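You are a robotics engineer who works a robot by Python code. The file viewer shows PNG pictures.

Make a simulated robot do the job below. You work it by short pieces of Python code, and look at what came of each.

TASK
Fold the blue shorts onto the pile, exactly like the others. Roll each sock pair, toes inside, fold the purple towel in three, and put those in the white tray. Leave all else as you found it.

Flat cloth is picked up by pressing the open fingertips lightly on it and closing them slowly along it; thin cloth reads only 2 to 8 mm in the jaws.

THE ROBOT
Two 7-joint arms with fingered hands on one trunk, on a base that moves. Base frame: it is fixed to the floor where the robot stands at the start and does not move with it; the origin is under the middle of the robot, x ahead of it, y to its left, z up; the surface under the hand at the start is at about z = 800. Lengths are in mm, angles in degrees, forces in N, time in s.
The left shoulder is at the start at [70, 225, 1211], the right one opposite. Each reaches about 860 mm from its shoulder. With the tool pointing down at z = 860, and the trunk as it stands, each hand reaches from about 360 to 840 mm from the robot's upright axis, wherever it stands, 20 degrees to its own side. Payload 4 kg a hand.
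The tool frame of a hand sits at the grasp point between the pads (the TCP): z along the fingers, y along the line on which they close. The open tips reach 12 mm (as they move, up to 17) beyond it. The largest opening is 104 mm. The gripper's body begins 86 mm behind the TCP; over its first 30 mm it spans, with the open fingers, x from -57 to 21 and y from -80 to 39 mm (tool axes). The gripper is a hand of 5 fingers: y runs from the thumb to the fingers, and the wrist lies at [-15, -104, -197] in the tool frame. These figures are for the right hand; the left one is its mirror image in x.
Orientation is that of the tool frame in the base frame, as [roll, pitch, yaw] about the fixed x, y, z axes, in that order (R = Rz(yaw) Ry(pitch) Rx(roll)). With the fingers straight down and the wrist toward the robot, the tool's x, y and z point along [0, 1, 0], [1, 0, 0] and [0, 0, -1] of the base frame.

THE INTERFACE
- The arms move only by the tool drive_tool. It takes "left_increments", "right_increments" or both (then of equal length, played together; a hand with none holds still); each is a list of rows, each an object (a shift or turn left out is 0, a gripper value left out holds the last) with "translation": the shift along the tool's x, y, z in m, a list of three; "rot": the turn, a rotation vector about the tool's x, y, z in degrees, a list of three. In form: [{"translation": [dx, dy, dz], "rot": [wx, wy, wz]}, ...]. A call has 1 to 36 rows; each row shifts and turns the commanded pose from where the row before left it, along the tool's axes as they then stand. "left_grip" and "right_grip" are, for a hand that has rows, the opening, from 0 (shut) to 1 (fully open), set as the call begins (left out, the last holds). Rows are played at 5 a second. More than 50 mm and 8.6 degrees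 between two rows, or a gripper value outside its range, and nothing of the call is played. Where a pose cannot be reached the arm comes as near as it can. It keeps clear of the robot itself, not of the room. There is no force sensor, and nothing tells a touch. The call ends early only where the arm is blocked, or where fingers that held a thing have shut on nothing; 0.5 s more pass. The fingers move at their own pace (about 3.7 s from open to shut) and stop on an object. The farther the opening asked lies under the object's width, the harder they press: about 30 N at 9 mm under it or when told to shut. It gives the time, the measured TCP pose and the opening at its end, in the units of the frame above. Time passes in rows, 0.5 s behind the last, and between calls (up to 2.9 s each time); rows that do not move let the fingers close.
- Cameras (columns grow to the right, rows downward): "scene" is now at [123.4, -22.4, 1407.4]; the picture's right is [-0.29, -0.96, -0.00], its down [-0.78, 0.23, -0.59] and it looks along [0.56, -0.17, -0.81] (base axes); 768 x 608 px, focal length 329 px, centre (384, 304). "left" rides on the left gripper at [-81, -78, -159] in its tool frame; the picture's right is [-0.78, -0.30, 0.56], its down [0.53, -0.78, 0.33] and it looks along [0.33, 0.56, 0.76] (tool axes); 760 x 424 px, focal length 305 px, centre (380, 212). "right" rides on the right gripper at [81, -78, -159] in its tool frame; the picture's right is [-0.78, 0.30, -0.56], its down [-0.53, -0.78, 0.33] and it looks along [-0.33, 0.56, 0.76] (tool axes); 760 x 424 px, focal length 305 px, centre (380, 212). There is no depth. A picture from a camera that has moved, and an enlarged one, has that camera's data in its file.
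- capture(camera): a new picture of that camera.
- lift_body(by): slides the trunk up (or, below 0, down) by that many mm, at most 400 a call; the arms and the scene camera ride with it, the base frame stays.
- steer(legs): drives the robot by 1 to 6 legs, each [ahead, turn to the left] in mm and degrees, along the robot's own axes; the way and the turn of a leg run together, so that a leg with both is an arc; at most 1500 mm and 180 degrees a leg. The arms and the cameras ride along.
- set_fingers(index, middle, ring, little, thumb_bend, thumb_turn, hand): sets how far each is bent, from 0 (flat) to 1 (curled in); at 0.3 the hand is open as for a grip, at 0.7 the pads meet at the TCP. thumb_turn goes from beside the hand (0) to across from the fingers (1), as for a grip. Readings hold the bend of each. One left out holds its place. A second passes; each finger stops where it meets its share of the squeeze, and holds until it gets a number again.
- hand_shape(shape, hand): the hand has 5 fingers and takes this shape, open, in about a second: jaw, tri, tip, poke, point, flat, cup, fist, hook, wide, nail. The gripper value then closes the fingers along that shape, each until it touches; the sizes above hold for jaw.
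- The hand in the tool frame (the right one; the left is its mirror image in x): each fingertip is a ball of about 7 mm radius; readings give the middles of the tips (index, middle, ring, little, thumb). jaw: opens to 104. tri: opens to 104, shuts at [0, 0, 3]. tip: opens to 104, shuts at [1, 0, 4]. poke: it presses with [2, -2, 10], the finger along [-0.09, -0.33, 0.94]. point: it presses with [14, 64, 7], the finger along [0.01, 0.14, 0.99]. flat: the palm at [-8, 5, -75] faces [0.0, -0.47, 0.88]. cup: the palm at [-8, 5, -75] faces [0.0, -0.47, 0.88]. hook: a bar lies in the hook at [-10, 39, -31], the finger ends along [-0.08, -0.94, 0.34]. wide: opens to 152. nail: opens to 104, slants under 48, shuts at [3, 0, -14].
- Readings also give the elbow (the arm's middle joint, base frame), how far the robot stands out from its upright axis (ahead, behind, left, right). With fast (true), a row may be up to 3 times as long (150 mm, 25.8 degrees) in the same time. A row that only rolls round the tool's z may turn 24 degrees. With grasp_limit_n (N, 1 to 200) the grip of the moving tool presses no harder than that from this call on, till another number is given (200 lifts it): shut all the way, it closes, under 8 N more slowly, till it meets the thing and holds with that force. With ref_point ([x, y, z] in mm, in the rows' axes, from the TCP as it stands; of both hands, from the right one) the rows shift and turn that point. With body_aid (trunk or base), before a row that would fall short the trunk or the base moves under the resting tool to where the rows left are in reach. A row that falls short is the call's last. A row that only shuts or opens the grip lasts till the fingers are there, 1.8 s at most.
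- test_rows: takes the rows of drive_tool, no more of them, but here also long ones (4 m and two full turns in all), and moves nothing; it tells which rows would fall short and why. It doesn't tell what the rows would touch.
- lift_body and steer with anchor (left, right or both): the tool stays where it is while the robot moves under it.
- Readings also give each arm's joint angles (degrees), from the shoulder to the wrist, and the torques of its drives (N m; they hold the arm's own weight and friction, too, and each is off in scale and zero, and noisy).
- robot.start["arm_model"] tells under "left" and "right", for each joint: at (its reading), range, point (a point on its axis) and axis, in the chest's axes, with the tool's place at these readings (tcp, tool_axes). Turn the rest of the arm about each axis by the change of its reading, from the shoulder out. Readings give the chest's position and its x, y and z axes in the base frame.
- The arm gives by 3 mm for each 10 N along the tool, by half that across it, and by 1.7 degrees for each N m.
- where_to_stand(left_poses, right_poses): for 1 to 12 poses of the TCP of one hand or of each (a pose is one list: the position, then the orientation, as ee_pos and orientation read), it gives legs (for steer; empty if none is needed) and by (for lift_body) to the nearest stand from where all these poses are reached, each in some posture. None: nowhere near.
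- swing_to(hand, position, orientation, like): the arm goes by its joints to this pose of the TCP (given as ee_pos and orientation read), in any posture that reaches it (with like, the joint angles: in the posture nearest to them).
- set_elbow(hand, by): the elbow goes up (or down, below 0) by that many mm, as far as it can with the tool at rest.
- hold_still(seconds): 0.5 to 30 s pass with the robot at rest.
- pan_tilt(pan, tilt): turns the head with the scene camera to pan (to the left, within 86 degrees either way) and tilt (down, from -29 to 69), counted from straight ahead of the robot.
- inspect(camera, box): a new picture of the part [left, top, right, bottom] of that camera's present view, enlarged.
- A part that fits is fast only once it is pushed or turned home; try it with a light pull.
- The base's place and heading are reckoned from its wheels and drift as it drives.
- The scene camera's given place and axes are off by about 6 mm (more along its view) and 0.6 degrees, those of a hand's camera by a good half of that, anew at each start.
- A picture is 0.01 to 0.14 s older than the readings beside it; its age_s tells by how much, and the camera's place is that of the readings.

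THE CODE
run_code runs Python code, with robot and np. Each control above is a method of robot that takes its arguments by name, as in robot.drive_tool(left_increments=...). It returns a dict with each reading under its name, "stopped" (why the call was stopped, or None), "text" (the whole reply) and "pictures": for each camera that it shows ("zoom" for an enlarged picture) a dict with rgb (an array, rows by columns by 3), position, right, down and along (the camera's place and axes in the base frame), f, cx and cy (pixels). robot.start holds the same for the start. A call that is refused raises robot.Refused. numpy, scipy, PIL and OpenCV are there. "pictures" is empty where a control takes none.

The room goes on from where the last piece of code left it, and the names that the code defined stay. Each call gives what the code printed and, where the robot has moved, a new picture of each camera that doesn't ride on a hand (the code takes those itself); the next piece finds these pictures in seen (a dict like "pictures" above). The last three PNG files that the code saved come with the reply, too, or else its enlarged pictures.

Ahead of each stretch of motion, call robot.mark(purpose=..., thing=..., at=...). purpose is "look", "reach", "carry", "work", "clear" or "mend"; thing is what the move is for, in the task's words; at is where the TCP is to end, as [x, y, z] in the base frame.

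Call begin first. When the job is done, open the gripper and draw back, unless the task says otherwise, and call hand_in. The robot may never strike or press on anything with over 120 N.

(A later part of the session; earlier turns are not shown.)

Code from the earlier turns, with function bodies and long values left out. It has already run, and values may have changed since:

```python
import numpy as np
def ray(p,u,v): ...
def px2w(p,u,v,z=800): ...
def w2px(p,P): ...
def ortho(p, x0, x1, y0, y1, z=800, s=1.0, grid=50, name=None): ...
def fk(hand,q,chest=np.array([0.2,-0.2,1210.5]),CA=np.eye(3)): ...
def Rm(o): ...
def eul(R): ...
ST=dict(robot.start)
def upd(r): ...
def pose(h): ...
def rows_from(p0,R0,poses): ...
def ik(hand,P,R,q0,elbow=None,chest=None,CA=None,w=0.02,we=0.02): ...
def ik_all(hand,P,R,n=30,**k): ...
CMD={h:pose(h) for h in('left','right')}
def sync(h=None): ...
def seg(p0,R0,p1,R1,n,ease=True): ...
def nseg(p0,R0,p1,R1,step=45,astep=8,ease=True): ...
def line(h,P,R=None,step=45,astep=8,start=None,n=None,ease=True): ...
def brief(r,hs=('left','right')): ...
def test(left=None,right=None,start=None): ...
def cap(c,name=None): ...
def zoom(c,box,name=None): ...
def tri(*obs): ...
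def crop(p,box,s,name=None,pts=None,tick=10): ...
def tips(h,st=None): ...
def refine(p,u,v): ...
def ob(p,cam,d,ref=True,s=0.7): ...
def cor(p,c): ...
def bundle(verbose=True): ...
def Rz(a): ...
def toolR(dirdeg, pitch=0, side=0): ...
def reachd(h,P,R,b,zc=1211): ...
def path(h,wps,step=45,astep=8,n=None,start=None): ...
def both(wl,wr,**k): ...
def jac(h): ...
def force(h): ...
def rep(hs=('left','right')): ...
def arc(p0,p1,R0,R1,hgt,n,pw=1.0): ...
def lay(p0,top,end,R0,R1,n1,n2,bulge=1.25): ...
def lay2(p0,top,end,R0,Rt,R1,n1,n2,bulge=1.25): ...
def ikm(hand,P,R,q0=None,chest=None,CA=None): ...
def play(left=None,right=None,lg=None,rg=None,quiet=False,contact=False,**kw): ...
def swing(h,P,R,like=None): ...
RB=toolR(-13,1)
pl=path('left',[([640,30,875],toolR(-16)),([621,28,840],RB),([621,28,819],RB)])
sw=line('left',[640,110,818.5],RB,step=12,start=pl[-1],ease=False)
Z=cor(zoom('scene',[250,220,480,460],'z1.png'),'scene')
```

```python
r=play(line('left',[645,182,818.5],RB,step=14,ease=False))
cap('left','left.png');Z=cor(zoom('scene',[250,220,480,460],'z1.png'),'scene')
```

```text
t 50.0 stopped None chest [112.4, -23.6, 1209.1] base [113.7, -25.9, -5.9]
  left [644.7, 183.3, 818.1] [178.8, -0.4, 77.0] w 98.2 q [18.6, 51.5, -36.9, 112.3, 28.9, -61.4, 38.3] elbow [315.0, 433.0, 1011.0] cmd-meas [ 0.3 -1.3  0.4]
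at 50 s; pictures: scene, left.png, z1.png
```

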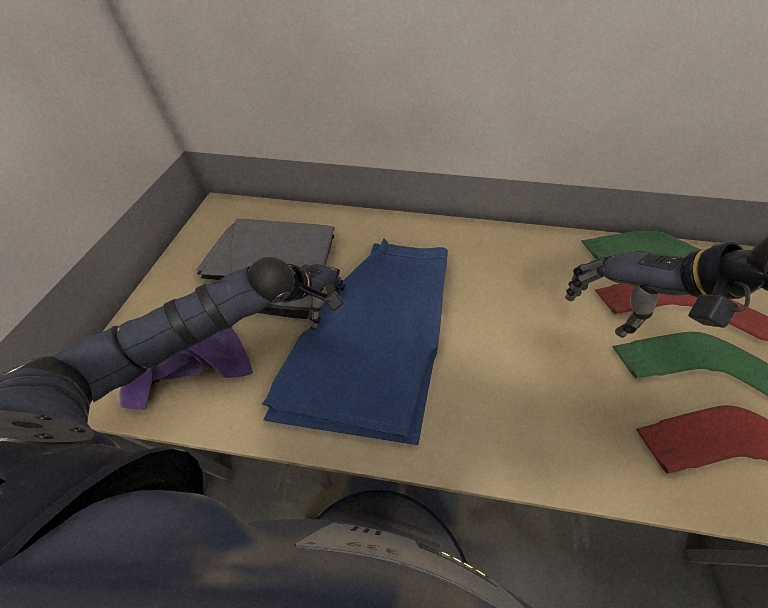

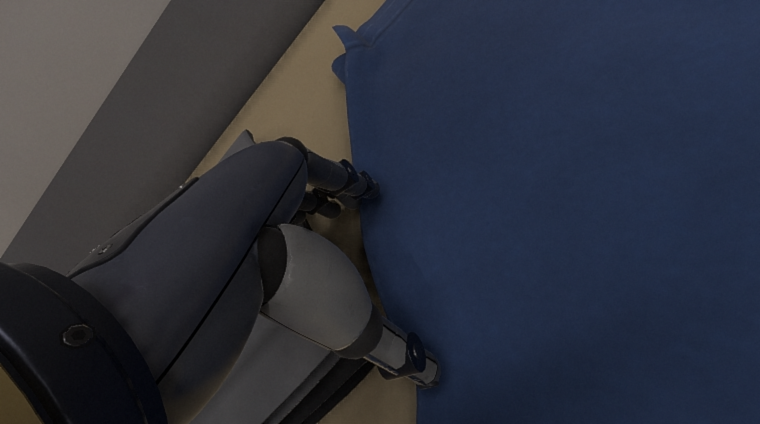

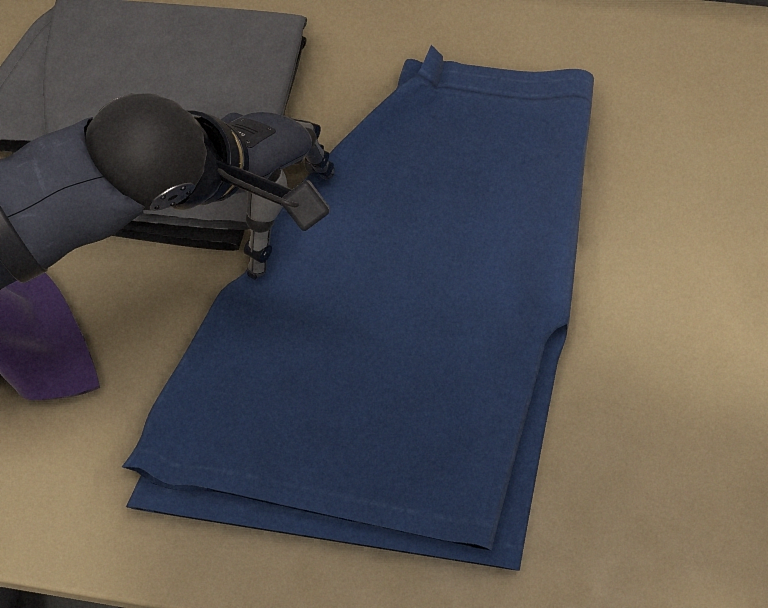

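```python
robot.mark(purpose='reach',thing='blue shorts',at=[855,100,815])
r=upd(robot.lift_body(by=80)); sync()
r=upd(robot.steer(legs=[[115,18]])); sync(); brief(r); print(r['stands out'])
r=upd(robot.pan_tilt(pan=-3,tilt=56)); sync()
S3=cor(cap('scene'),'scene')
ortho(S3,330,1050,-250,600,z=810,s=1.3,name='o.png');
```

```text
t 53.4 stopped None chest [231.5, -16.3, 1289.6] base [230.8, -16.1, 11.6]
  left [675.1, 342.4, 897.9] [178.9, -0.3, 94.7] w 98.2 q [18.5, 51.4, -36.7, 112.3, 28.9, -61.5, 38.2] elbow [284.0, 479.0, 1091.0] cmd-meas [0. 0. 0.]
  right [779.8, -130.8, 1059.7] [-179.9, 0.0, 152.9] w 73.5 q [59.1, 61.9, -57.2, 109.7, 84.0, -62.7, -9.3] elbow [551.0, -470.0, 1212.0] cmd-meas [0. 0. 0.]
[590.0, 270.0, 560.0, 580.0]
at 55 s; pictures: scene, o.png
```

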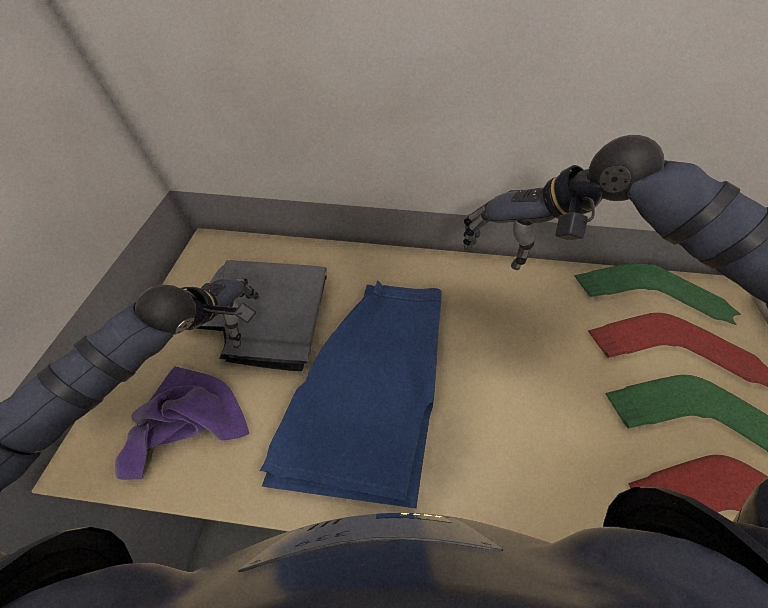

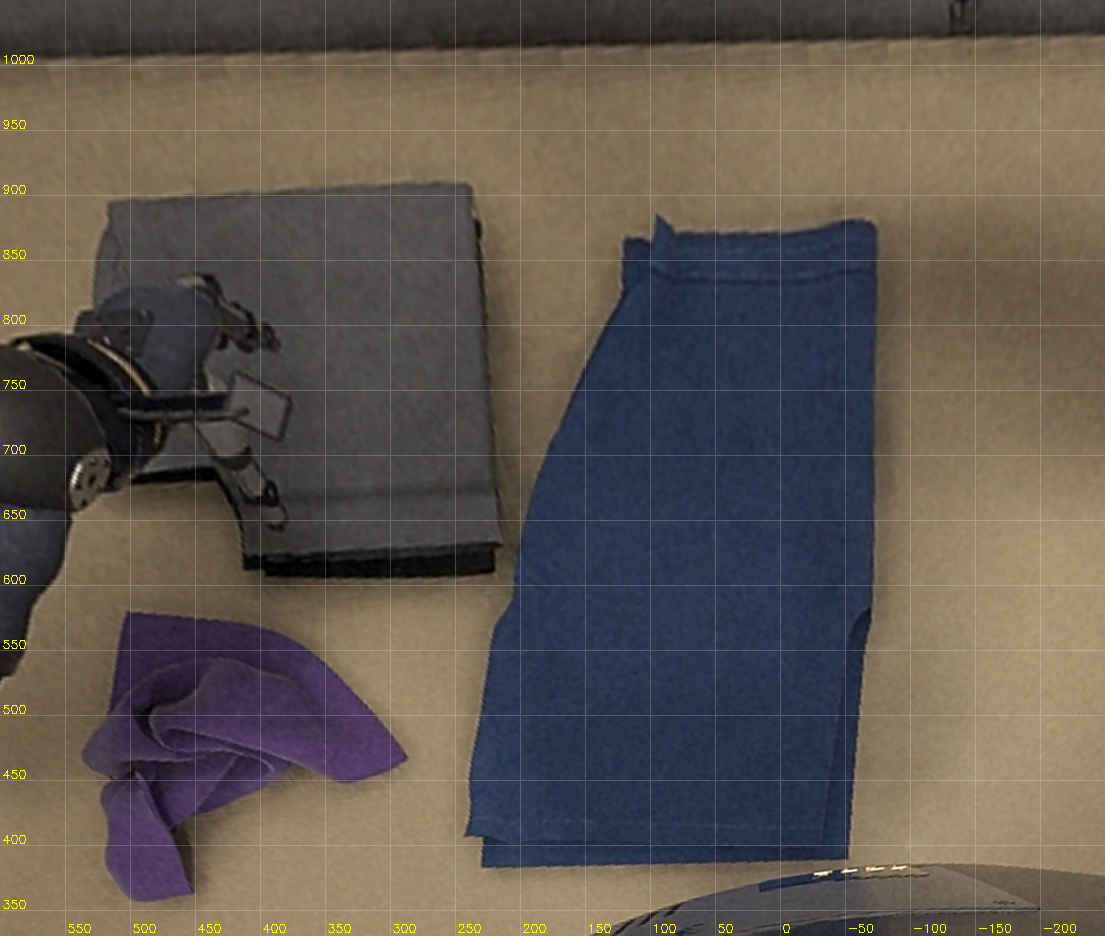

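```python
Z=cor(zoom('scene',[345,255,465,345],'z1.png'),'scene')
ortho(Z,760,920,-110,170,z=810,s=4,grid=20,name='o.png');
Z2_=cor(zoom('scene',[180,240,350,385],'z2.png'),'scene')
```

```text
at 55 s; pictures: z1.png, o.png, z2.png
```

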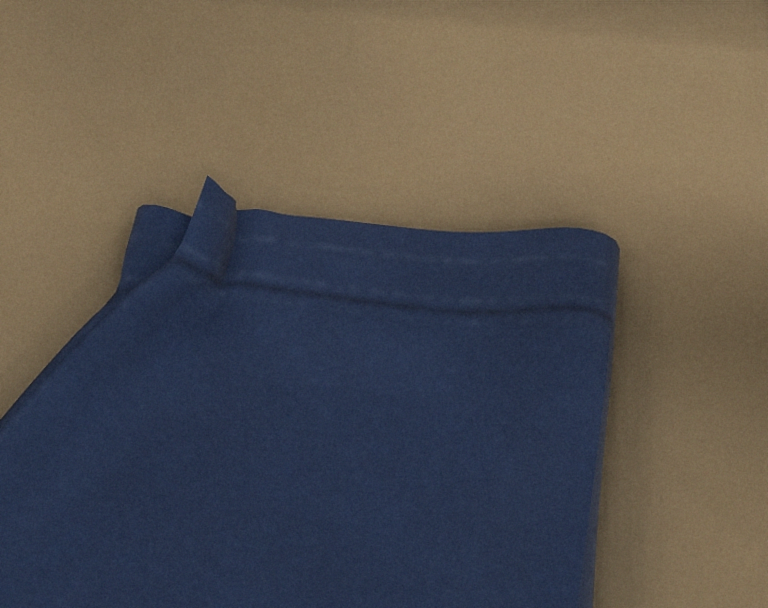

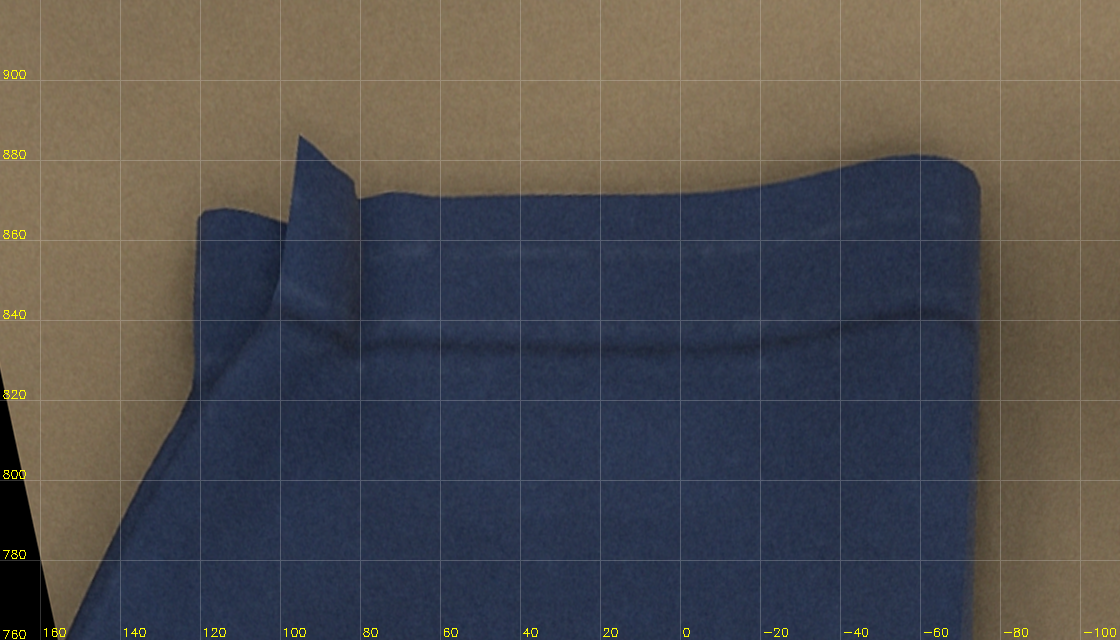

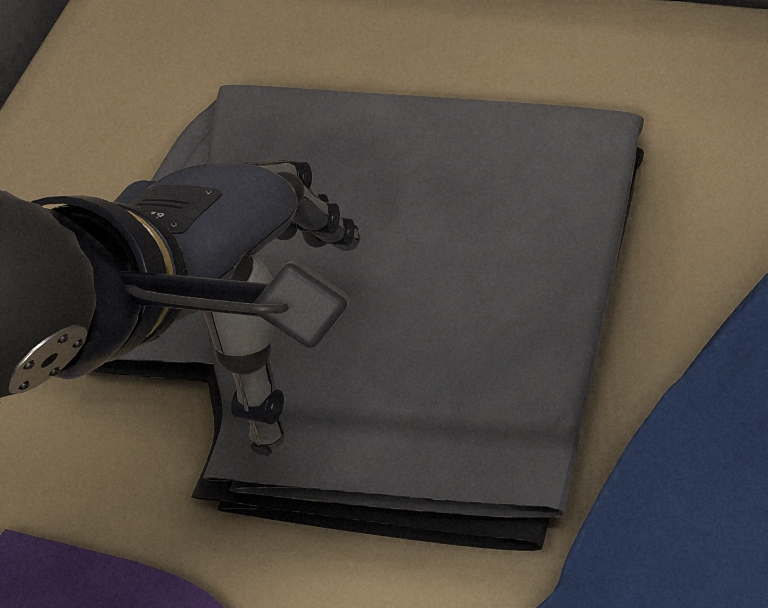

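```python
def tipsat(h,P,R,w=78):
    sg=-1 if h=='left' else 1; a=w/2+7.3
    T=np.array([[6*sg,a,4.2],[-11*sg,a,4.3],[-27.5*sg,a,0],[-43*sg,a,-14],[0,-a,3.3]])
    return T@R.T+np.array(P)
RS=toolR(-22,-6,-8); RLw=toolR(-22,-2,-8); RRw=toolR(22,-2,8)
GLw=np.array([861,80,811.5]);GRw=np.array([863,-35,811.5])
print(tipsat('left',[802,45,827],RS),tipsat('left',GLw,RLw),tipsat('right',GRw,RRw),sep='\n')
p1=path('left',[([770,120,885],toolR(-15,-3,-4)),([802,45,850],RS),([802,45,827],RS)])
p2=line('left',[802,135,827],RS,step=14,start=p1[-1],ease=False)
p3=path('left',[([815,135,850],RS),(GLw+[0,0,38],RLw)],start=p2[-1])
PL=p1+p2+p3
PR=line('right',GRw+[0,-90,90],RRw,n=len(p1+p2)); PR+=line('right',GRw+[0,0,38],RRw,start=PR[-1],n=len(p3))
d=lambda T,G,R: line('x',G,R,start=T[-1],n=3)
test(PL+d(PL,GLw,RLw),PR+d(PR,GRw,RRw)); print(len(PL))
```

```text
[[841.9  21.8 818.9]
 [848.   37.5 816.4]
 [854.5  53.2 818.4]
 [862.1  68.7 830. ]
 [758.8  62.  828.6]]
[[901.4  56.7 806.6]
 [907.6  72.3 804.1]
 [914.   88.  806.1]
 [920.8 103.9 817.8]
 [817.8  97.  809.8]]
[[903.4 -11.7 806.6]
 [909.6 -27.3 804.1]
 [916.  -43.  806.1]
 [922.8 -58.9 817.8]
 [819.8 -52.  809.8]]
every row is in reach
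left fingertips at the last pose, as now bent (base frame): [[912.0, 53.0, 808.0], [920.0, 68.0, 804.0], [927.0, 84.0, 806.0], [931.0, 101.0, 822.0], [806.0, 102.0, 812.0]]
right fingertips at the last pose, as now bent (base frame): [[900.0, -13.0, 807.0], [907.0, -28.0, 804.0], [914.0, -44.0, 806.0], [922.0, -59.0, 817.0], [822.0, -51.0, 810.0]]
21
at 55 s; pictures: scene
```

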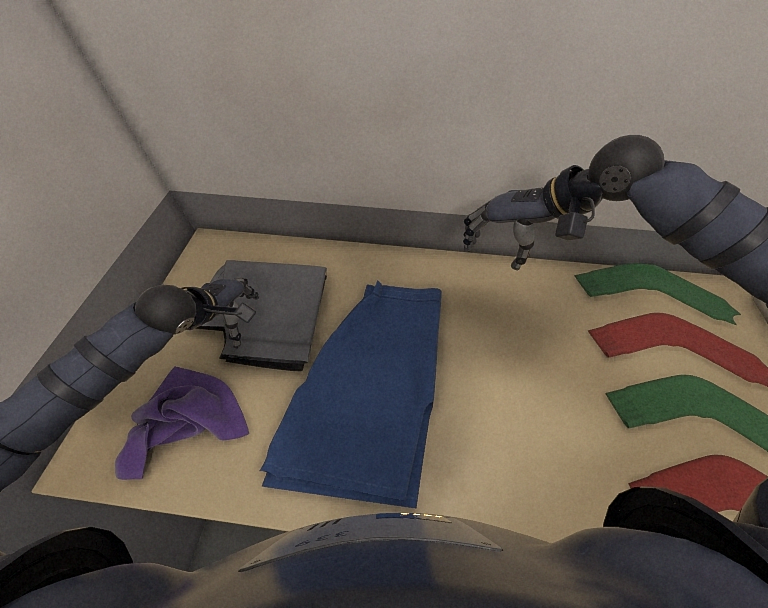

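```python
robot.mark(purpose='reach',thing='blue shorts',at=GLw.tolist())
r=play(PL,PR,lg=0.75,rg=0.75)
L5=cor(cap('left','left.png'),'left');R5=cor(cap('right','right.png'),'right')
Z=cor(zoom('scene',[325,235,485,355],'z1.png'),'scene')
```

```text
t 59.3 stopped None chest [230.2, -17.4, 1289.0] base [230.8, -16.1, 11.6]
  left [861.1, 80.2, 849.8] [-177.9, 8.0, 68.3] w 76.8 q [48.0, 3.5, -51.2, 53.6, 43.6, -52.0, 3.0] elbow [501.0, 273.0, 1077.0] cmd-meas [-0.1 -0.2 -0.3]
  right [862.9, -35.0, 849.2] [-177.8, -7.8, 111.6] w 79.0 q [46.5, 33.0, -64.3, 79.3, 40.6, -49.5, 39.2] elbow [587.0, -341.0, 1098.0] cmd-meas [0.1 0.  0.3]
at 59 s; pictures: scene, left.png, right.png, z1.png
```

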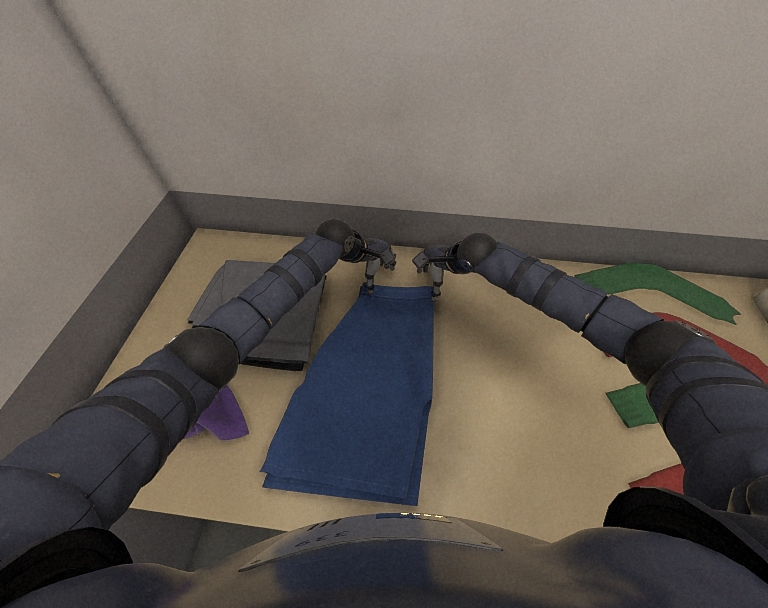

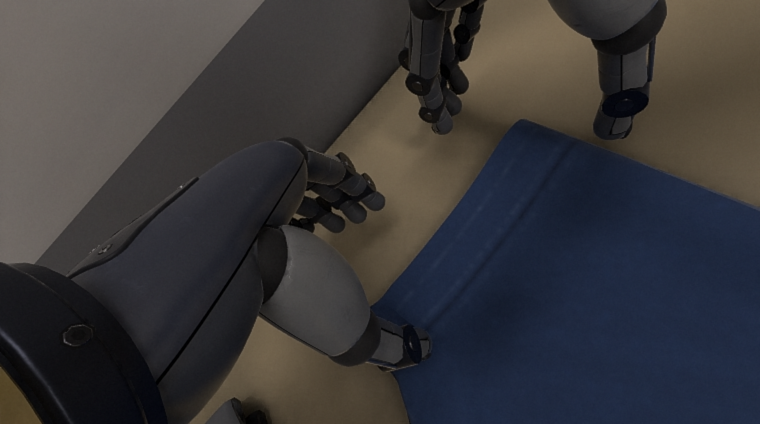

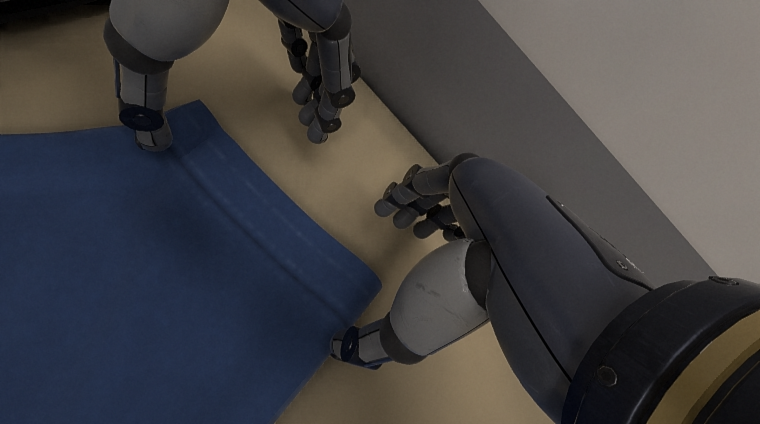

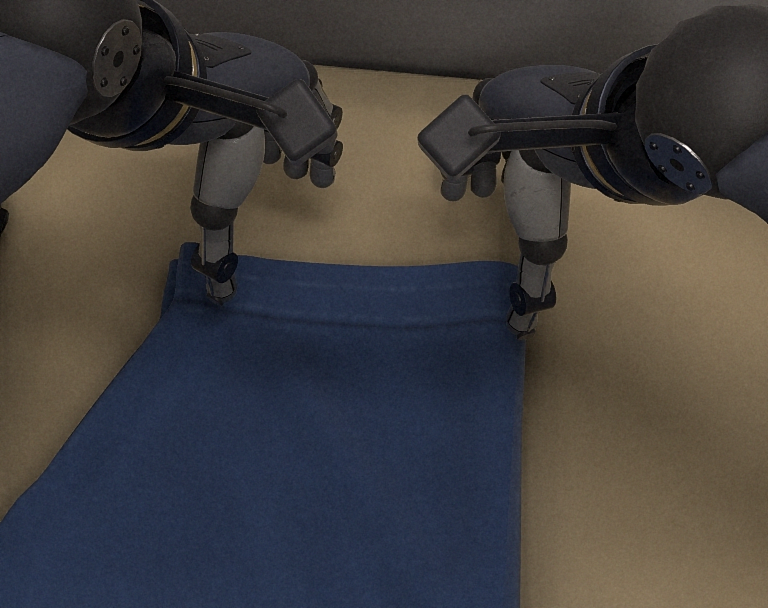

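```python
print('L corner',tri((R5,199,99),(Z,183,243)),px2w(Z,183,243,815),px2w(Z,172,261,807))
print('R corner',px2w(L5,522,119,818),px2w(R5,382,282,815))
ortho(Z,760,920,-110,170,z=811,s=3,grid=20,name='o.png');
ortho(R5,760,920,-110,170,z=811,s=3,grid=20,name='o2.png');
```

```text
L corner (array([862.5, 128.4, 822.9]), np.float64(0.1)) [868.6 130.  815. ] [861.6 135.2 807. ]
R corner [875.1 -56.1 818. ] [876.8 -52.6 815. ]
at 59 s; pictures: o.png, o2.png
```

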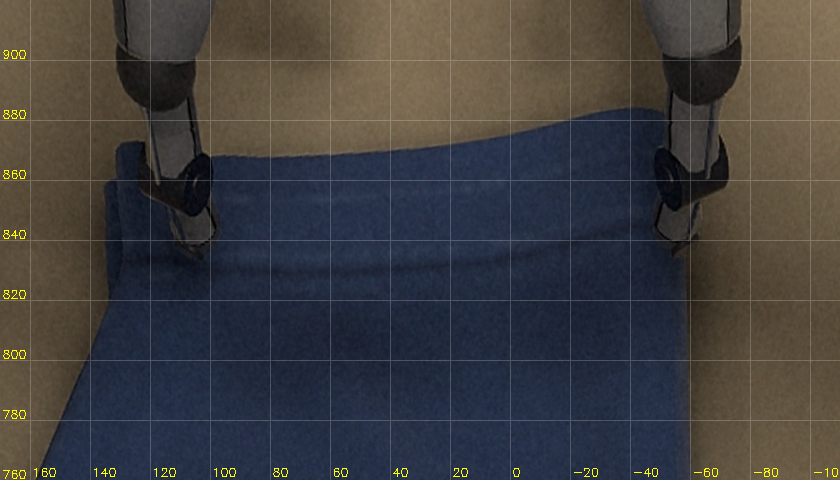

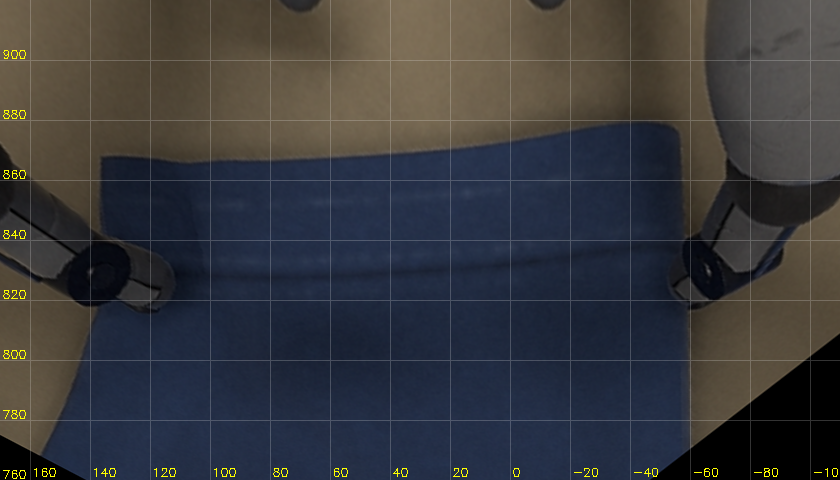

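```python
GLw=np.array([855,90,811.5]);GRw=np.array([863,-17,811.5])
T0={h:np.array(ST[h+'_joint torques']) for h in('left','right')}
pl,pr=both([(GLw+[0,0,20],RLw),(GLw,RLw)],[(GRw+[0,0,20],RRw),(GRw,RRw)],step=15)
play(pl,pr,quiet=True,contact=True); rep()
```

```text
left z [855.5, 89.8, 815.0] d [ 0.5 -0.2  3.5] F [-0.1  1.4  6.1] w 76.2 tips [[-5.3, 46.1, 4.2], [10.7, 46.0, 4.7], [-0.3, -47.1, 3.8]]
right z [863.1, -16.7, 814.8] d [0.1 0.3 3.3] F [ 0.5 -1.9  5.7] w 78.8 tips [[6.0, 45.8, 3.6], [-11.3, 46.2, 3.9], [0.0, -46.6, 3.3]]
at 61 s; pictures: scene
```

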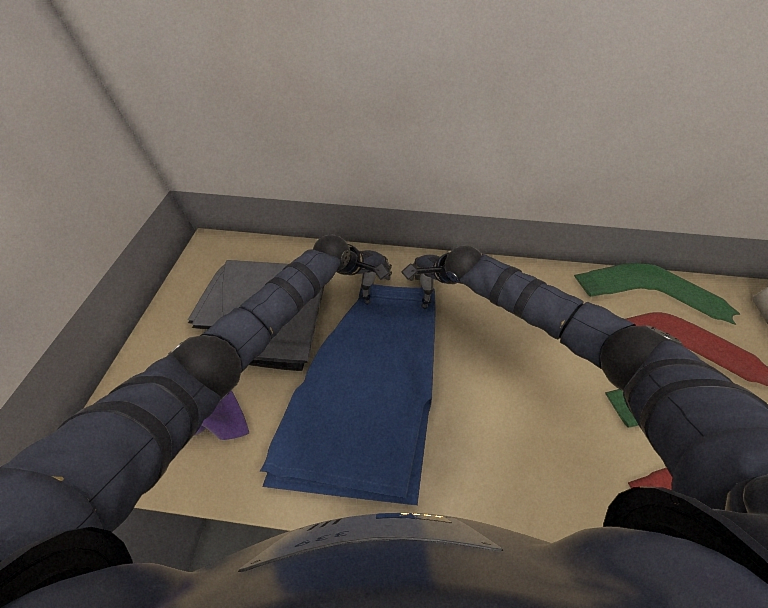

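```python
robot.mark(purpose='work',thing='blue shorts',at=[825,102,812])
def scoop(h,dirdeg,side,move,p0,p1,n=13,hold=2,dz=0):
    P=CMD[h][0]; u=np.array([np.cos(np.radians(dirdeg)),np.sin(np.radians(dirdeg)),0]);out=[]
    for i in range(1,n+1):
        t=i/n; out.append((P+u*move*t+[0,0,dz*t],toolR(dirdeg,p0+(p1-p0)*t**1.7,side)))
    return out+[out[-1]]*hold
play(scoop('left',-22,-8,-31,-2,-7),scoop('right',22,8,-31,-2,-7),lg=0,rg=0,quiet=True,contact=True); rep()
cap('left','left.png');cap('right','right.png');
Z=cor(zoom('scene',[325,235,485,355],'z1.png'),'scene')
```

```text
left z [826.9, 98.2, 815.9] d [ 0.6 -3.4  4.4] F [-1.7 -3.1  9.7] w 0.0 tips [[-5.7, 4.8, 4.9], [12.2, 3.7, 4.3], [-1.4, -16.3, 4.1]]
right z [834.7, -25.0, 815.9] d [0.4 3.6 4.4] F [-0.   3.   8.3] w 2.0 tips [[6.7, 3.1, 4.2], [-11.7, 12.1, 5.4], [1.0, -17.5, 4.1]]
at 65 s; pictures: scene, left.png, right.png, z1.png
```

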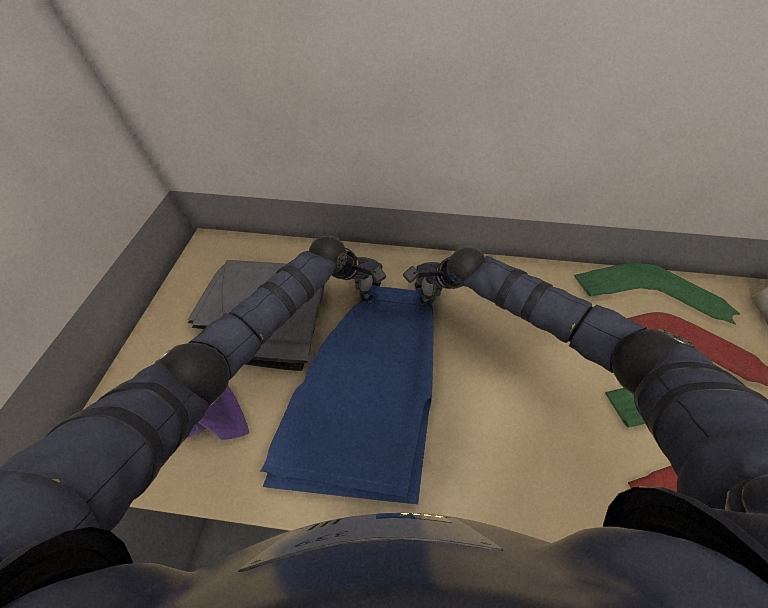

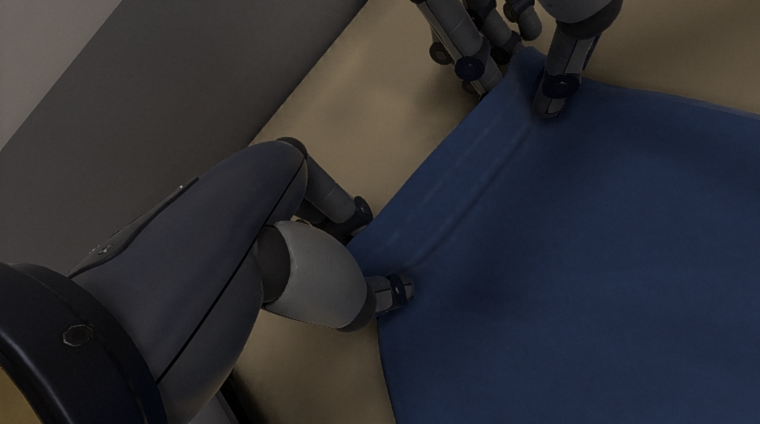

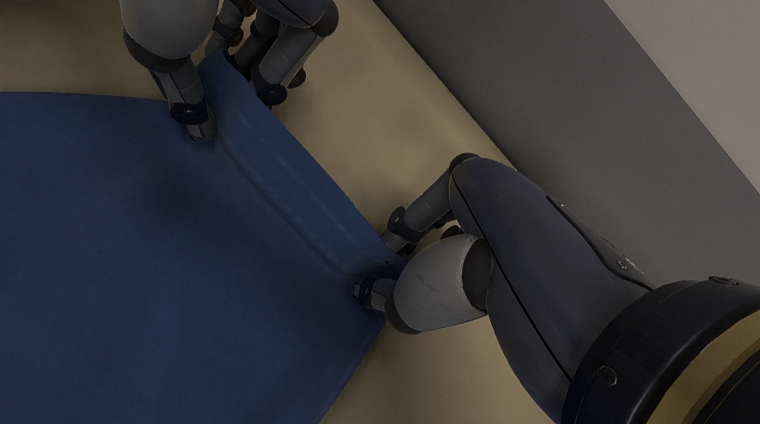

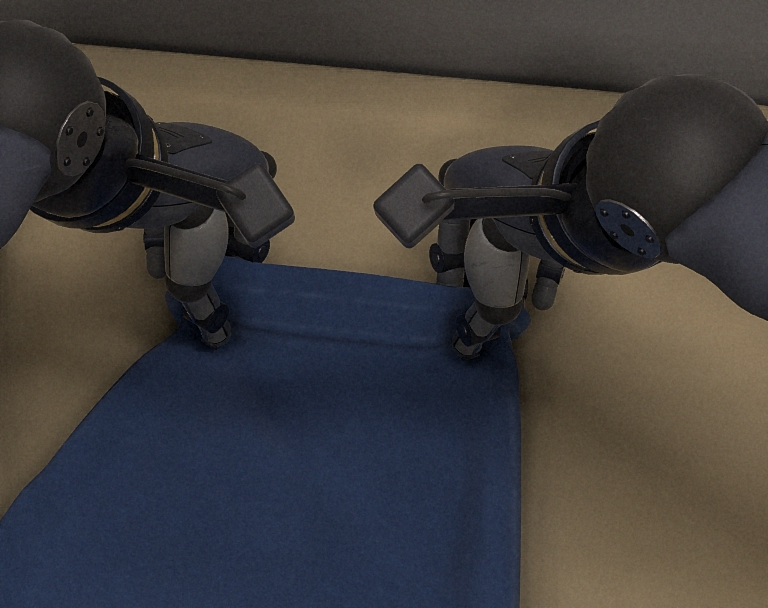

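```python
robot.mark(purpose='carry',thing='blue shorts',at=[680,380,1290])
RLc=toolR(-20,8,-8);RRc=toolR(22,8,8)
pl,pr=both([([822,100,840],RLw),([765,98,950],RLc)],[([830,-28,840],RRw),([770,-32,950],RRc)],step=30)
r=play(pl,pr); rep()
cap('left','left.png');cap('right','right.png');
```

```text
t 66.5 stopped None chest [230.0, -17.2, 1290.0] base [230.8, -16.1, 11.6]
  left [764.0, 96.6, 949.4] [171.9, 8.0, 68.9] w 0.0 q [35.6, 22.0, -47.9, 101.3, 33.1, -63.2, 23.0] elbow [419.0, 364.0, 1045.0] cmd-meas [1.  1.4 0.6]
  right [768.8, -30.5, 949.7] [172.0, -7.9, 113.3] w 0.0 q [39.7, 45.2, -60.2, 115.8, 24.5, -61.7, 58.1] elbow [550.0, -407.0, 1108.0] cmd-meas [ 1.2 -1.5  0.3]
left z [764.0, 96.6, 949.4] d [-1.  -1.4 -0.6] F [ 4.7 -7.2 -0.2] w 0.0 tips [[-7.6, 4.3, 3.9], [10.7, 4.3, 4.6], [-1.3, -10.9, 3.4]]
right z [768.8, -30.5, 949.7] d [-1.2  1.5 -0.3] F [0.7 4.5 2.3] w 0.0 tips [[6.5, 5.3, 4.4], [-11.7, 7.6, 3.8], [0.2, -8.5, 2.2]]
at 67 s; pictures: scene, left.png, right.png
```

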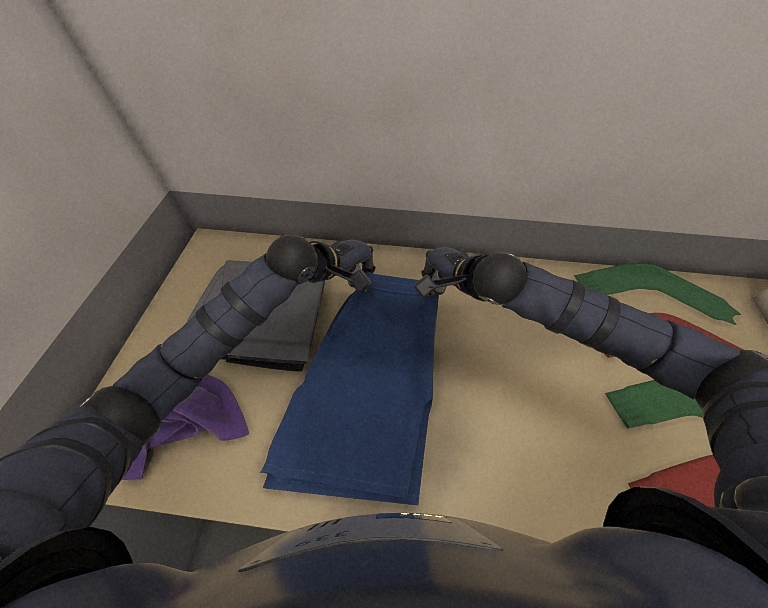

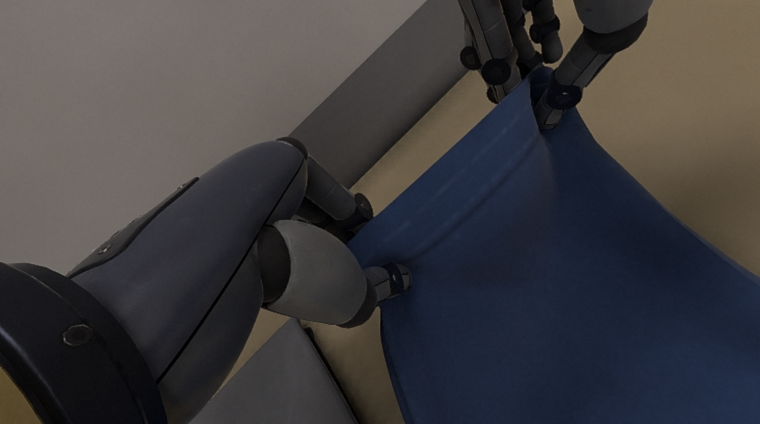

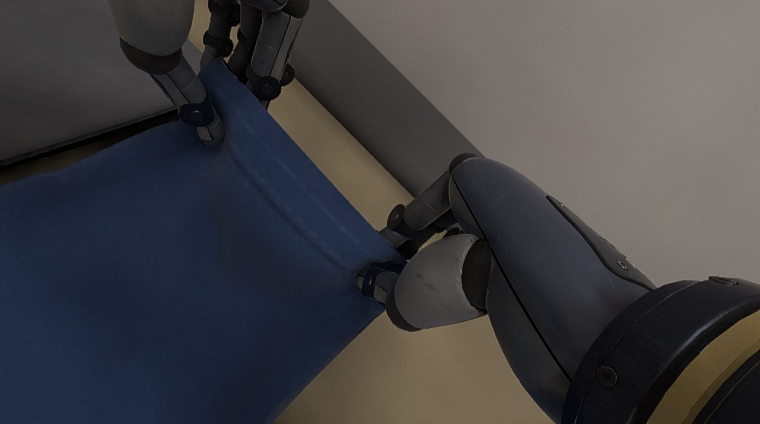

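```python
def pair(c,ang=3,sep=129):
    u=np.array([-np.sin(np.radians(ang)),np.cos(np.radians(ang)),0]); c=np.array(c,float)
    return c+u*sep/2,c-u*sep/2
def pairpath(wps,**k):
    wl=[];wr=[]
    for c,ang,pit in wps:
        a,b=pair(c,ang); wl.append((a,toolR(ang-22,pit,-8))); wr.append((b,toolR(ang+20,pit,8)))
    return both(wl,wr,**k)
pl,pr=pairpath([([690,5,1100],2,12),([680,-5,1240],0,18),([700,0,1305],-4,20)],step=35)
test(pl,pr)
for h,T in(('left',pl),('right',pr)): print(ikm(h,*T[-1]))
```

```text
right hand would fall short: row 8, 9, 10 (row 8: joint 4 at its end (1 is at the shoulder); short by 7.0 mm and 0.0 degrees; another posture of the arm reaches the last pose; with body_aid the robot looks for a place from which the rows are in reach)
left fingertips at the last pose, as now bent (base frame): [[707.0, 55.0, 1303.0], [714.0, 71.0, 1301.0], [718.0, 89.0, 1301.0], [723.0, 103.0, 1311.0], [695.0, 66.0, 1299.0]]
right fingertips at the last pose, as now bent (base frame): [[699.0, -55.0, 1303.0], [707.0, -73.0, 1302.0], [704.0, -91.0, 1301.0], [707.0, -107.0, 1311.0], [689.0, -66.0, 1300.0]]
(array([ 79.4,  25.1, -44.9, 118.2,  62.7, -85.2,  43.8]), np.float64(0.0), array([ 522.5,  403.7, 1248. ]), 26)
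(array([109.5,  56.9, -71. , 137.3,  69.4, -85.6,  78.5]), np.float64(0.0), array([ 577. , -446.5, 1361.8]), 7)
at 67 s; pictures: scene
```

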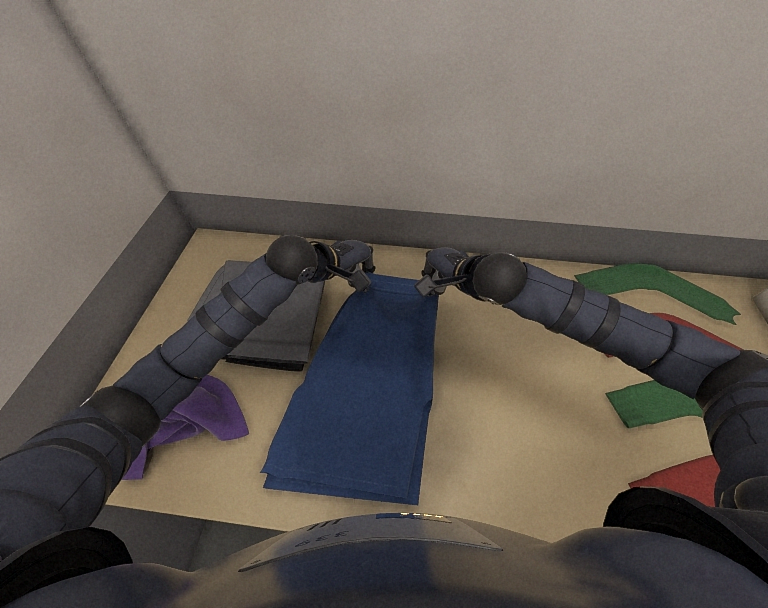

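```python
pl,pr=pairpath([([735,5,1100],1,10),([735,-5,1240],-3,12),([742,5,1308],-6,14)],step=35)
r=test(pl,pr)
if 'every row' in r['text']:
    r=play(pl,pr); rep()
    cap('left','left.png');cap('right','right.png');
```

```text
every row is in reach
left fingertips at the last pose, as now bent (base frame): [[750.0, 60.0, 1305.0], [758.0, 76.0, 1304.0], [763.0, 93.0, 1304.0], [769.0, 107.0, 1314.0], [739.0, 72.0, 1303.0]]
right fingertips at the last pose, as now bent (base frame): [[739.0, -50.0, 1305.0], [747.0, -68.0, 1304.0], [743.0, -86.0, 1304.0], [746.0, -102.0, 1314.0], [728.0, -61.0, 1304.0]]
t 70.1 stopped None chest [230.8, -17.5, 1290.2] base [230.8, -16.2, 11.6]
  left [749.1, 68.5, 1307.8] [166.0, 8.0, 60.0] w 0.0 q [75.6, 13.5, -35.2, 103.7, 59.9, -95.2, 29.3] elbow [550.0, 346.0, 1226.0] cmd-meas [-0.4  0.6  0.2]
  right [735.2, -59.1, 1308.2] [165.9, -7.8, 105.8] w 0.0 q [88.6, 44.9, -48.4, 126.2, 64.4, -101.5, 67.5] elbow [629.0, -391.0, 1297.0] cmd-meas [ 0.1 -0.  -0.2]
left z [749.1, 68.5, 1307.8] d [ 0.4 -0.6 -0.2] F [-12.7  -3.2  -0.2] w 0.0 tips [[-7.6, 4.3, 3.9], [11.2, 2.9, 4.3], [-2.7, -10.4, 3.2]]
right z [735.2, -59.1, 1308.2] d [-0.1  0.   0.2] F [-18.1  -8.3   3.6] w 0.0 tips [[6.5, 5.3, 4.4], [-11.4, 8.9, 4.0], [0.3, -8.4, 4.1]]
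at 70 s; pictures: scene, left.png, right.png
```

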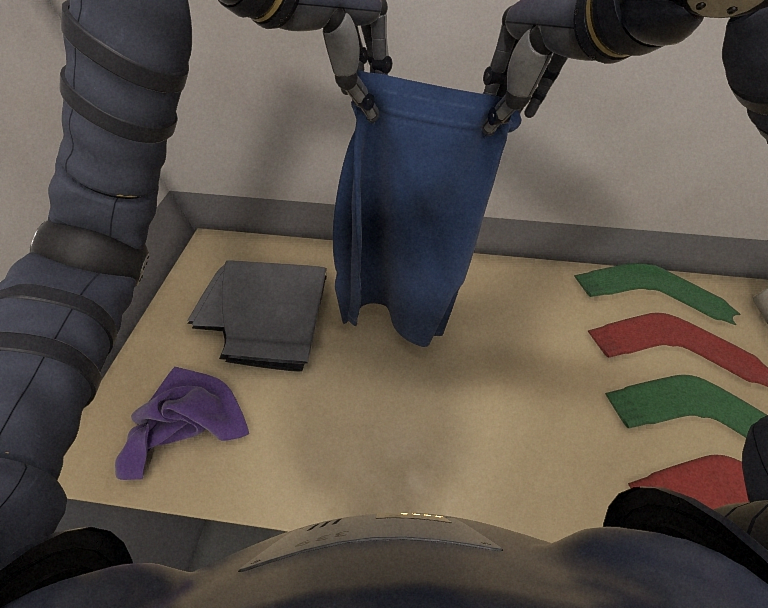

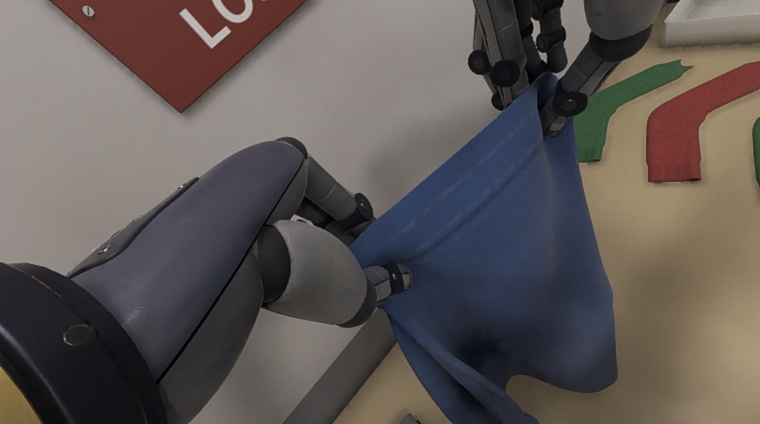

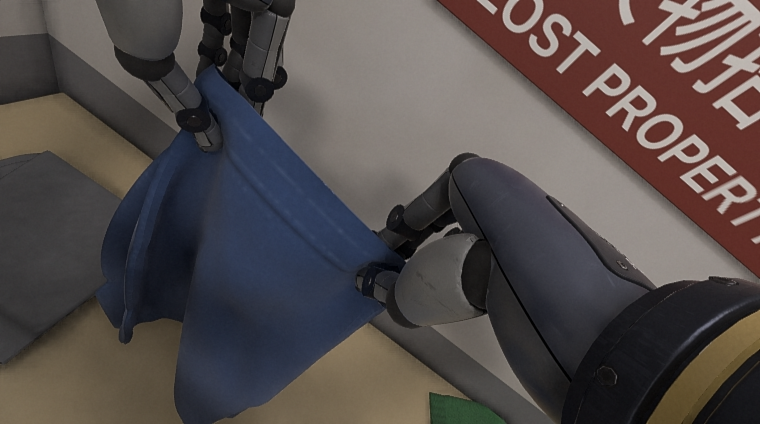

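```python
Z=cor(zoom('scene',[290,130,520,370],'z1.png'),'scene')
Zr=cor(zoom('right',[60,100,400,424],'z2.png'),'right')
Zl=cor(zoom('left',[360,150,680,424],'z3.png'),'left')
```

```text
at 74 s; pictures: z1.png, z2.png, z3.png
```

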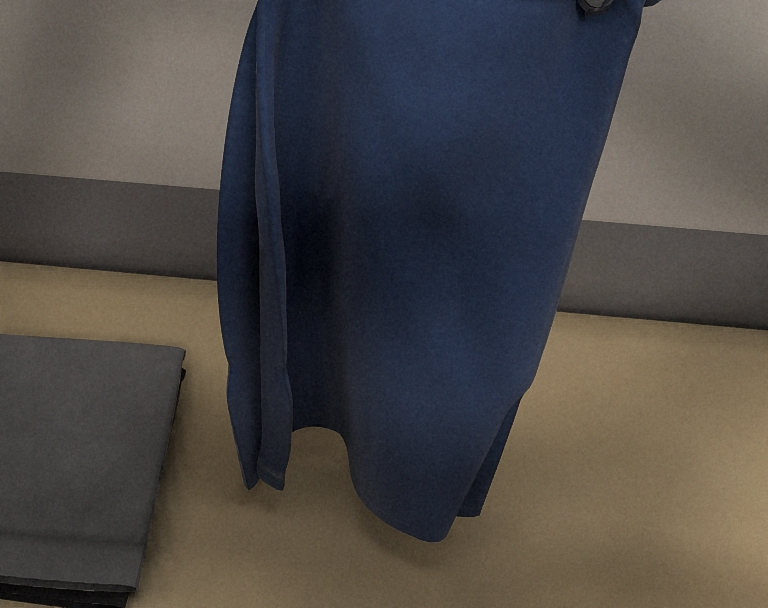

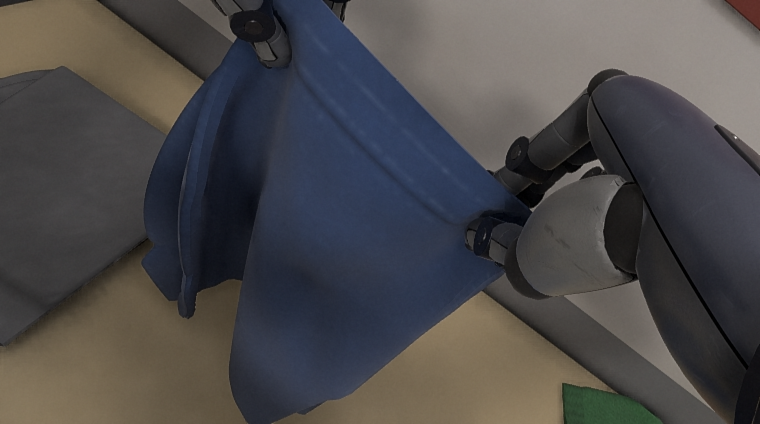

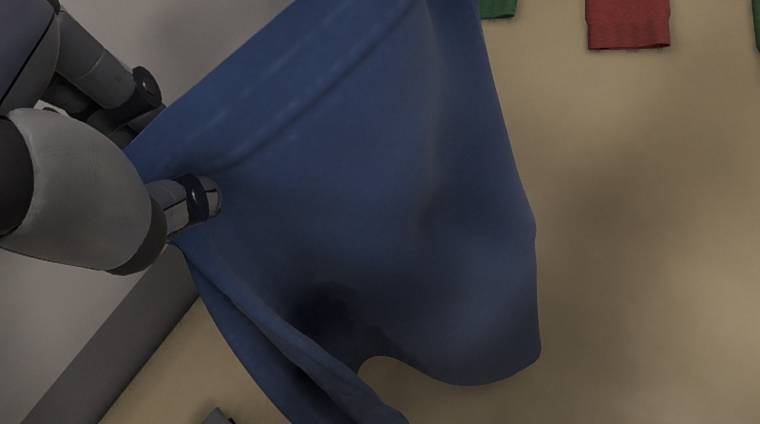

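```python
robot.mark(purpose='carry',thing='blue shorts',at=[650,370,865])
r=upd(robot.steer(legs=[[0,19]])); sync(); brief(r); print(r['stands out'])
def pair(c,ang=3,sep=129,roll=0):
    u=np.array([-np.sin(np.radians(ang))*np.cos(np.radians(roll)),np.cos(np.radians(ang))*np.cos(np.radians(roll)),-np.sin(np.radians(roll))]); c=np.array(c,float)
    return c+u*sep/2,c-u*sep/2
def pairpath(wps,**k):
    wl=[];wr=[]
    for c,ang,pit,roll in wps:
        a,b=pair(c,ang,roll=roll); wl.append((a,toolR(ang-20,pit,-8))); wr.append((b,toolR(ang+22,pit,8)))
    return both(wl,wr,**k)
yc=lambda x: 304+(x-621)*0.075
W=[([670,yc(670)+30,1312],4,10,8),([700,yc(700)+20,1255],4,10,5),([895,yc(895),1095],4,22,0),([760,yc(760),1040],4,20,0),([655,yc(655),870],4,25,0)]
pl,pr=pairpath(W)
test(pl,pr)
for h,T in(('left',pl),('right',pr)):
    q=None
    for P,R in T[::4]+[T[-1]]:
        q,e,el,m=ikm(h,P,R,q); print(h,P,q,e,el,m)
```

```text
t 76.0 stopped None chest [230.7, -16.3, 1290.3] base [231.0, -17.1, 30.3]
  left [694.7, 230.5, 1306.9] [165.9, 8.0, 78.6] w 0.0 q [75.4, 13.5, -35.3, 103.8, 59.8, -95.1, 29.3] elbow [418.0, 430.0, 1225.0] cmd-meas [0. 0. 0.]
  right [722.2, 105.3, 1307.3] [165.9, -7.8, 124.4] w 0.0 q [88.4, 45.0, -48.4, 126.3, 64.3, -101.3, 67.5] elbow [728.0, -245.0, 1297.0] cmd-meas [0. 0. 0.]
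[580.0, 270.0, 360.0, 520.0]
every row is in reach
left fingertips at the last pose, as now bent (base frame): [[654.0, 361.0, 869.0], [659.0, 378.0, 867.0], [660.0, 396.0, 867.0], [662.0, 411.0, 877.0], [642.0, 370.0, 864.0]]
right fingertips at the last pose, as now bent (base frame): [[662.0, 251.0, 869.0], [671.0, 237.0, 868.0], [673.0, 217.0, 867.0], [678.0, 202.0, 876.0], [655.0, 240.0, 864.0]]
left [ 691.6  248.5 1306.5] [ 81.9  23.3 -45.  102.9  69.8 -85.2  30.9] 0.0 [ 383.7  470.  1260.6] 30
left [ 674.1  351.4 1304.2] [ 81.1  33.2 -41.4  94.   82.  -85.   11.9] 0.0 [ 335.4  502.2 1260.6] 30
left [ 721.6  393.3 1228.7] [ 74.2  31.5 -43.2  83.2  80.4 -77.1  -2.7] 0.0 [ 339.4  494.2 1225.4] 38
left [ 853.2  389.9 1124.6] [ 70.4  14.2 -44.7  52.4  78.7 -57.1 -25.7] 0.0 [ 410.3  427.7 1194.9] 37
left [ 782.6  380.8 1050.8] [ 54.9  25.7 -44.5  75.1  75.7 -52.  -19.5] 0.0 [ 332.6  455.4 1127. ] 49
left [698.9 374.5 948.3] [ 35.8  35.5 -42.8  87.7  77.8 -40.3 -26.1] 0.0 [ 235.8  456.8 1074.2] 56
left [650.5 370.9 870. ] [ 22.8  36.7 -39.2  86.5  87.  -32.8 -43.9] 0.0 [ 186.1  434.9 1044.9] 58
left [650.5 370.9 870. ] [ 22.8  36.7 -39.2  86.5  87.  -32.8 -43.9] 0.0 [ 186.1  434.9 1044.9] 58
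right [ 717.2  123.1 1308.7] [112.4  49.2 -77.2 124.5  72.1 -85.5  76.7] 0.0 [ 706.5 -273.1 1382.4] 19
right [ 688.3  225.2 1317. ] [120.6  28.2 -87.6 110.2  73.7 -85.1  88.3] 0.0 [ 696.9 -164.2 1444.2] 30
right [ 727.4  265.2 1241.3] [112.3  24.2 -94.4 105.3  62.6 -79.1  91.7] 0.0 [ 710.9 -131.3 1406.5] 36
right [ 857.6  261.4 1130.6] [  98.6   29.8 -103.8   95.1   39.2  -59.9   91.2] 0.0 [ 732.  -154.2 1330.1] 43
right [ 795.4  252.4 1052.6] [  90.1   28.9 -106.7  105.1   24.1  -67.8  104.6] 0.0 [ 733.9 -148.1 1284.9] 39
right [708.8 245.9 949.8] [  76.4   21.8 -113.1  108.7    5.9  -80.1  117.8] 0.0 [ 718.8 -113.5 1208.9] 34
right [659.5 242.2 870. ] [  63.9   15.8 -117.   102.1   -7.   -85.   123.3] 0.0 [ 687.6  -94.1 1140.3] 30
right [659.5 242.2 870. ] [  63.9   15.8 -117.   102.1   -7.   -85.   123.3] 0.0 [ 687.6  -94.2 1140.2] 30
at 76 s; pictures: scene
```

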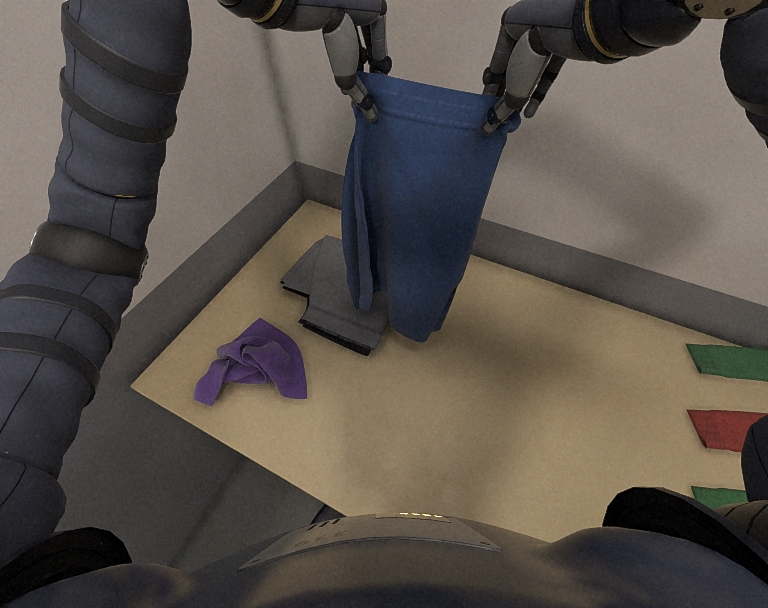

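```python
S4=cor(cap('scene'),'scene')
print('pile waistR',px2w(S4,369,348,823),'far-left',px2w(S4,326,236,828),'hem',px2w(S4,281,281,820),'table FL',px2w(S4,308,199,801),'NL',px2w(S4,131,385,801))
pl,pr=pairpath([([660,335,1315],4,10,9)],step=35)
r=play(pl,pr)
r=upd(robot.hold_still(seconds=1.0))
Z=cor(zoom('scene',[200,120,460,380],'z1.png'),'scene')
cap('left','left.png');cap('right','right.png');
```

```text
pile waistR [625.4 220.5 823. ] far-left [879.  495.7 828. ] hem [693.2 516.5 820. ] table FL [1017.7  657.5  801. ] NL [321.9 645.9 801. ]
t 81.0 stopped None chest [230.3, -16.2, 1289.4] base [231.0, -17.1, 30.3]
  left [655.0, 398.4, 1304.9] [169.6, 8.0, 72.6] w 0.0 q [74.2, 28.2, -24.3, 89.7, 76.1, -98.4, 1.9] elbow [351.0, 486.0, 1227.0] cmd-meas [0.6 0.2 0. ]
  right [664.1, 272.6, 1324.0] [169.9, -7.9, 117.2] w 0.0 q [108.5, 15.7, -72.6, 101.7, 64.3, -100.1, 86.7] elbow [703.0, -83.0, 1397.0] cmd-meas [ 0.3 -1.2  1.1]
at 83 s; pictures: scene, z1.png, left.png, right.png
```

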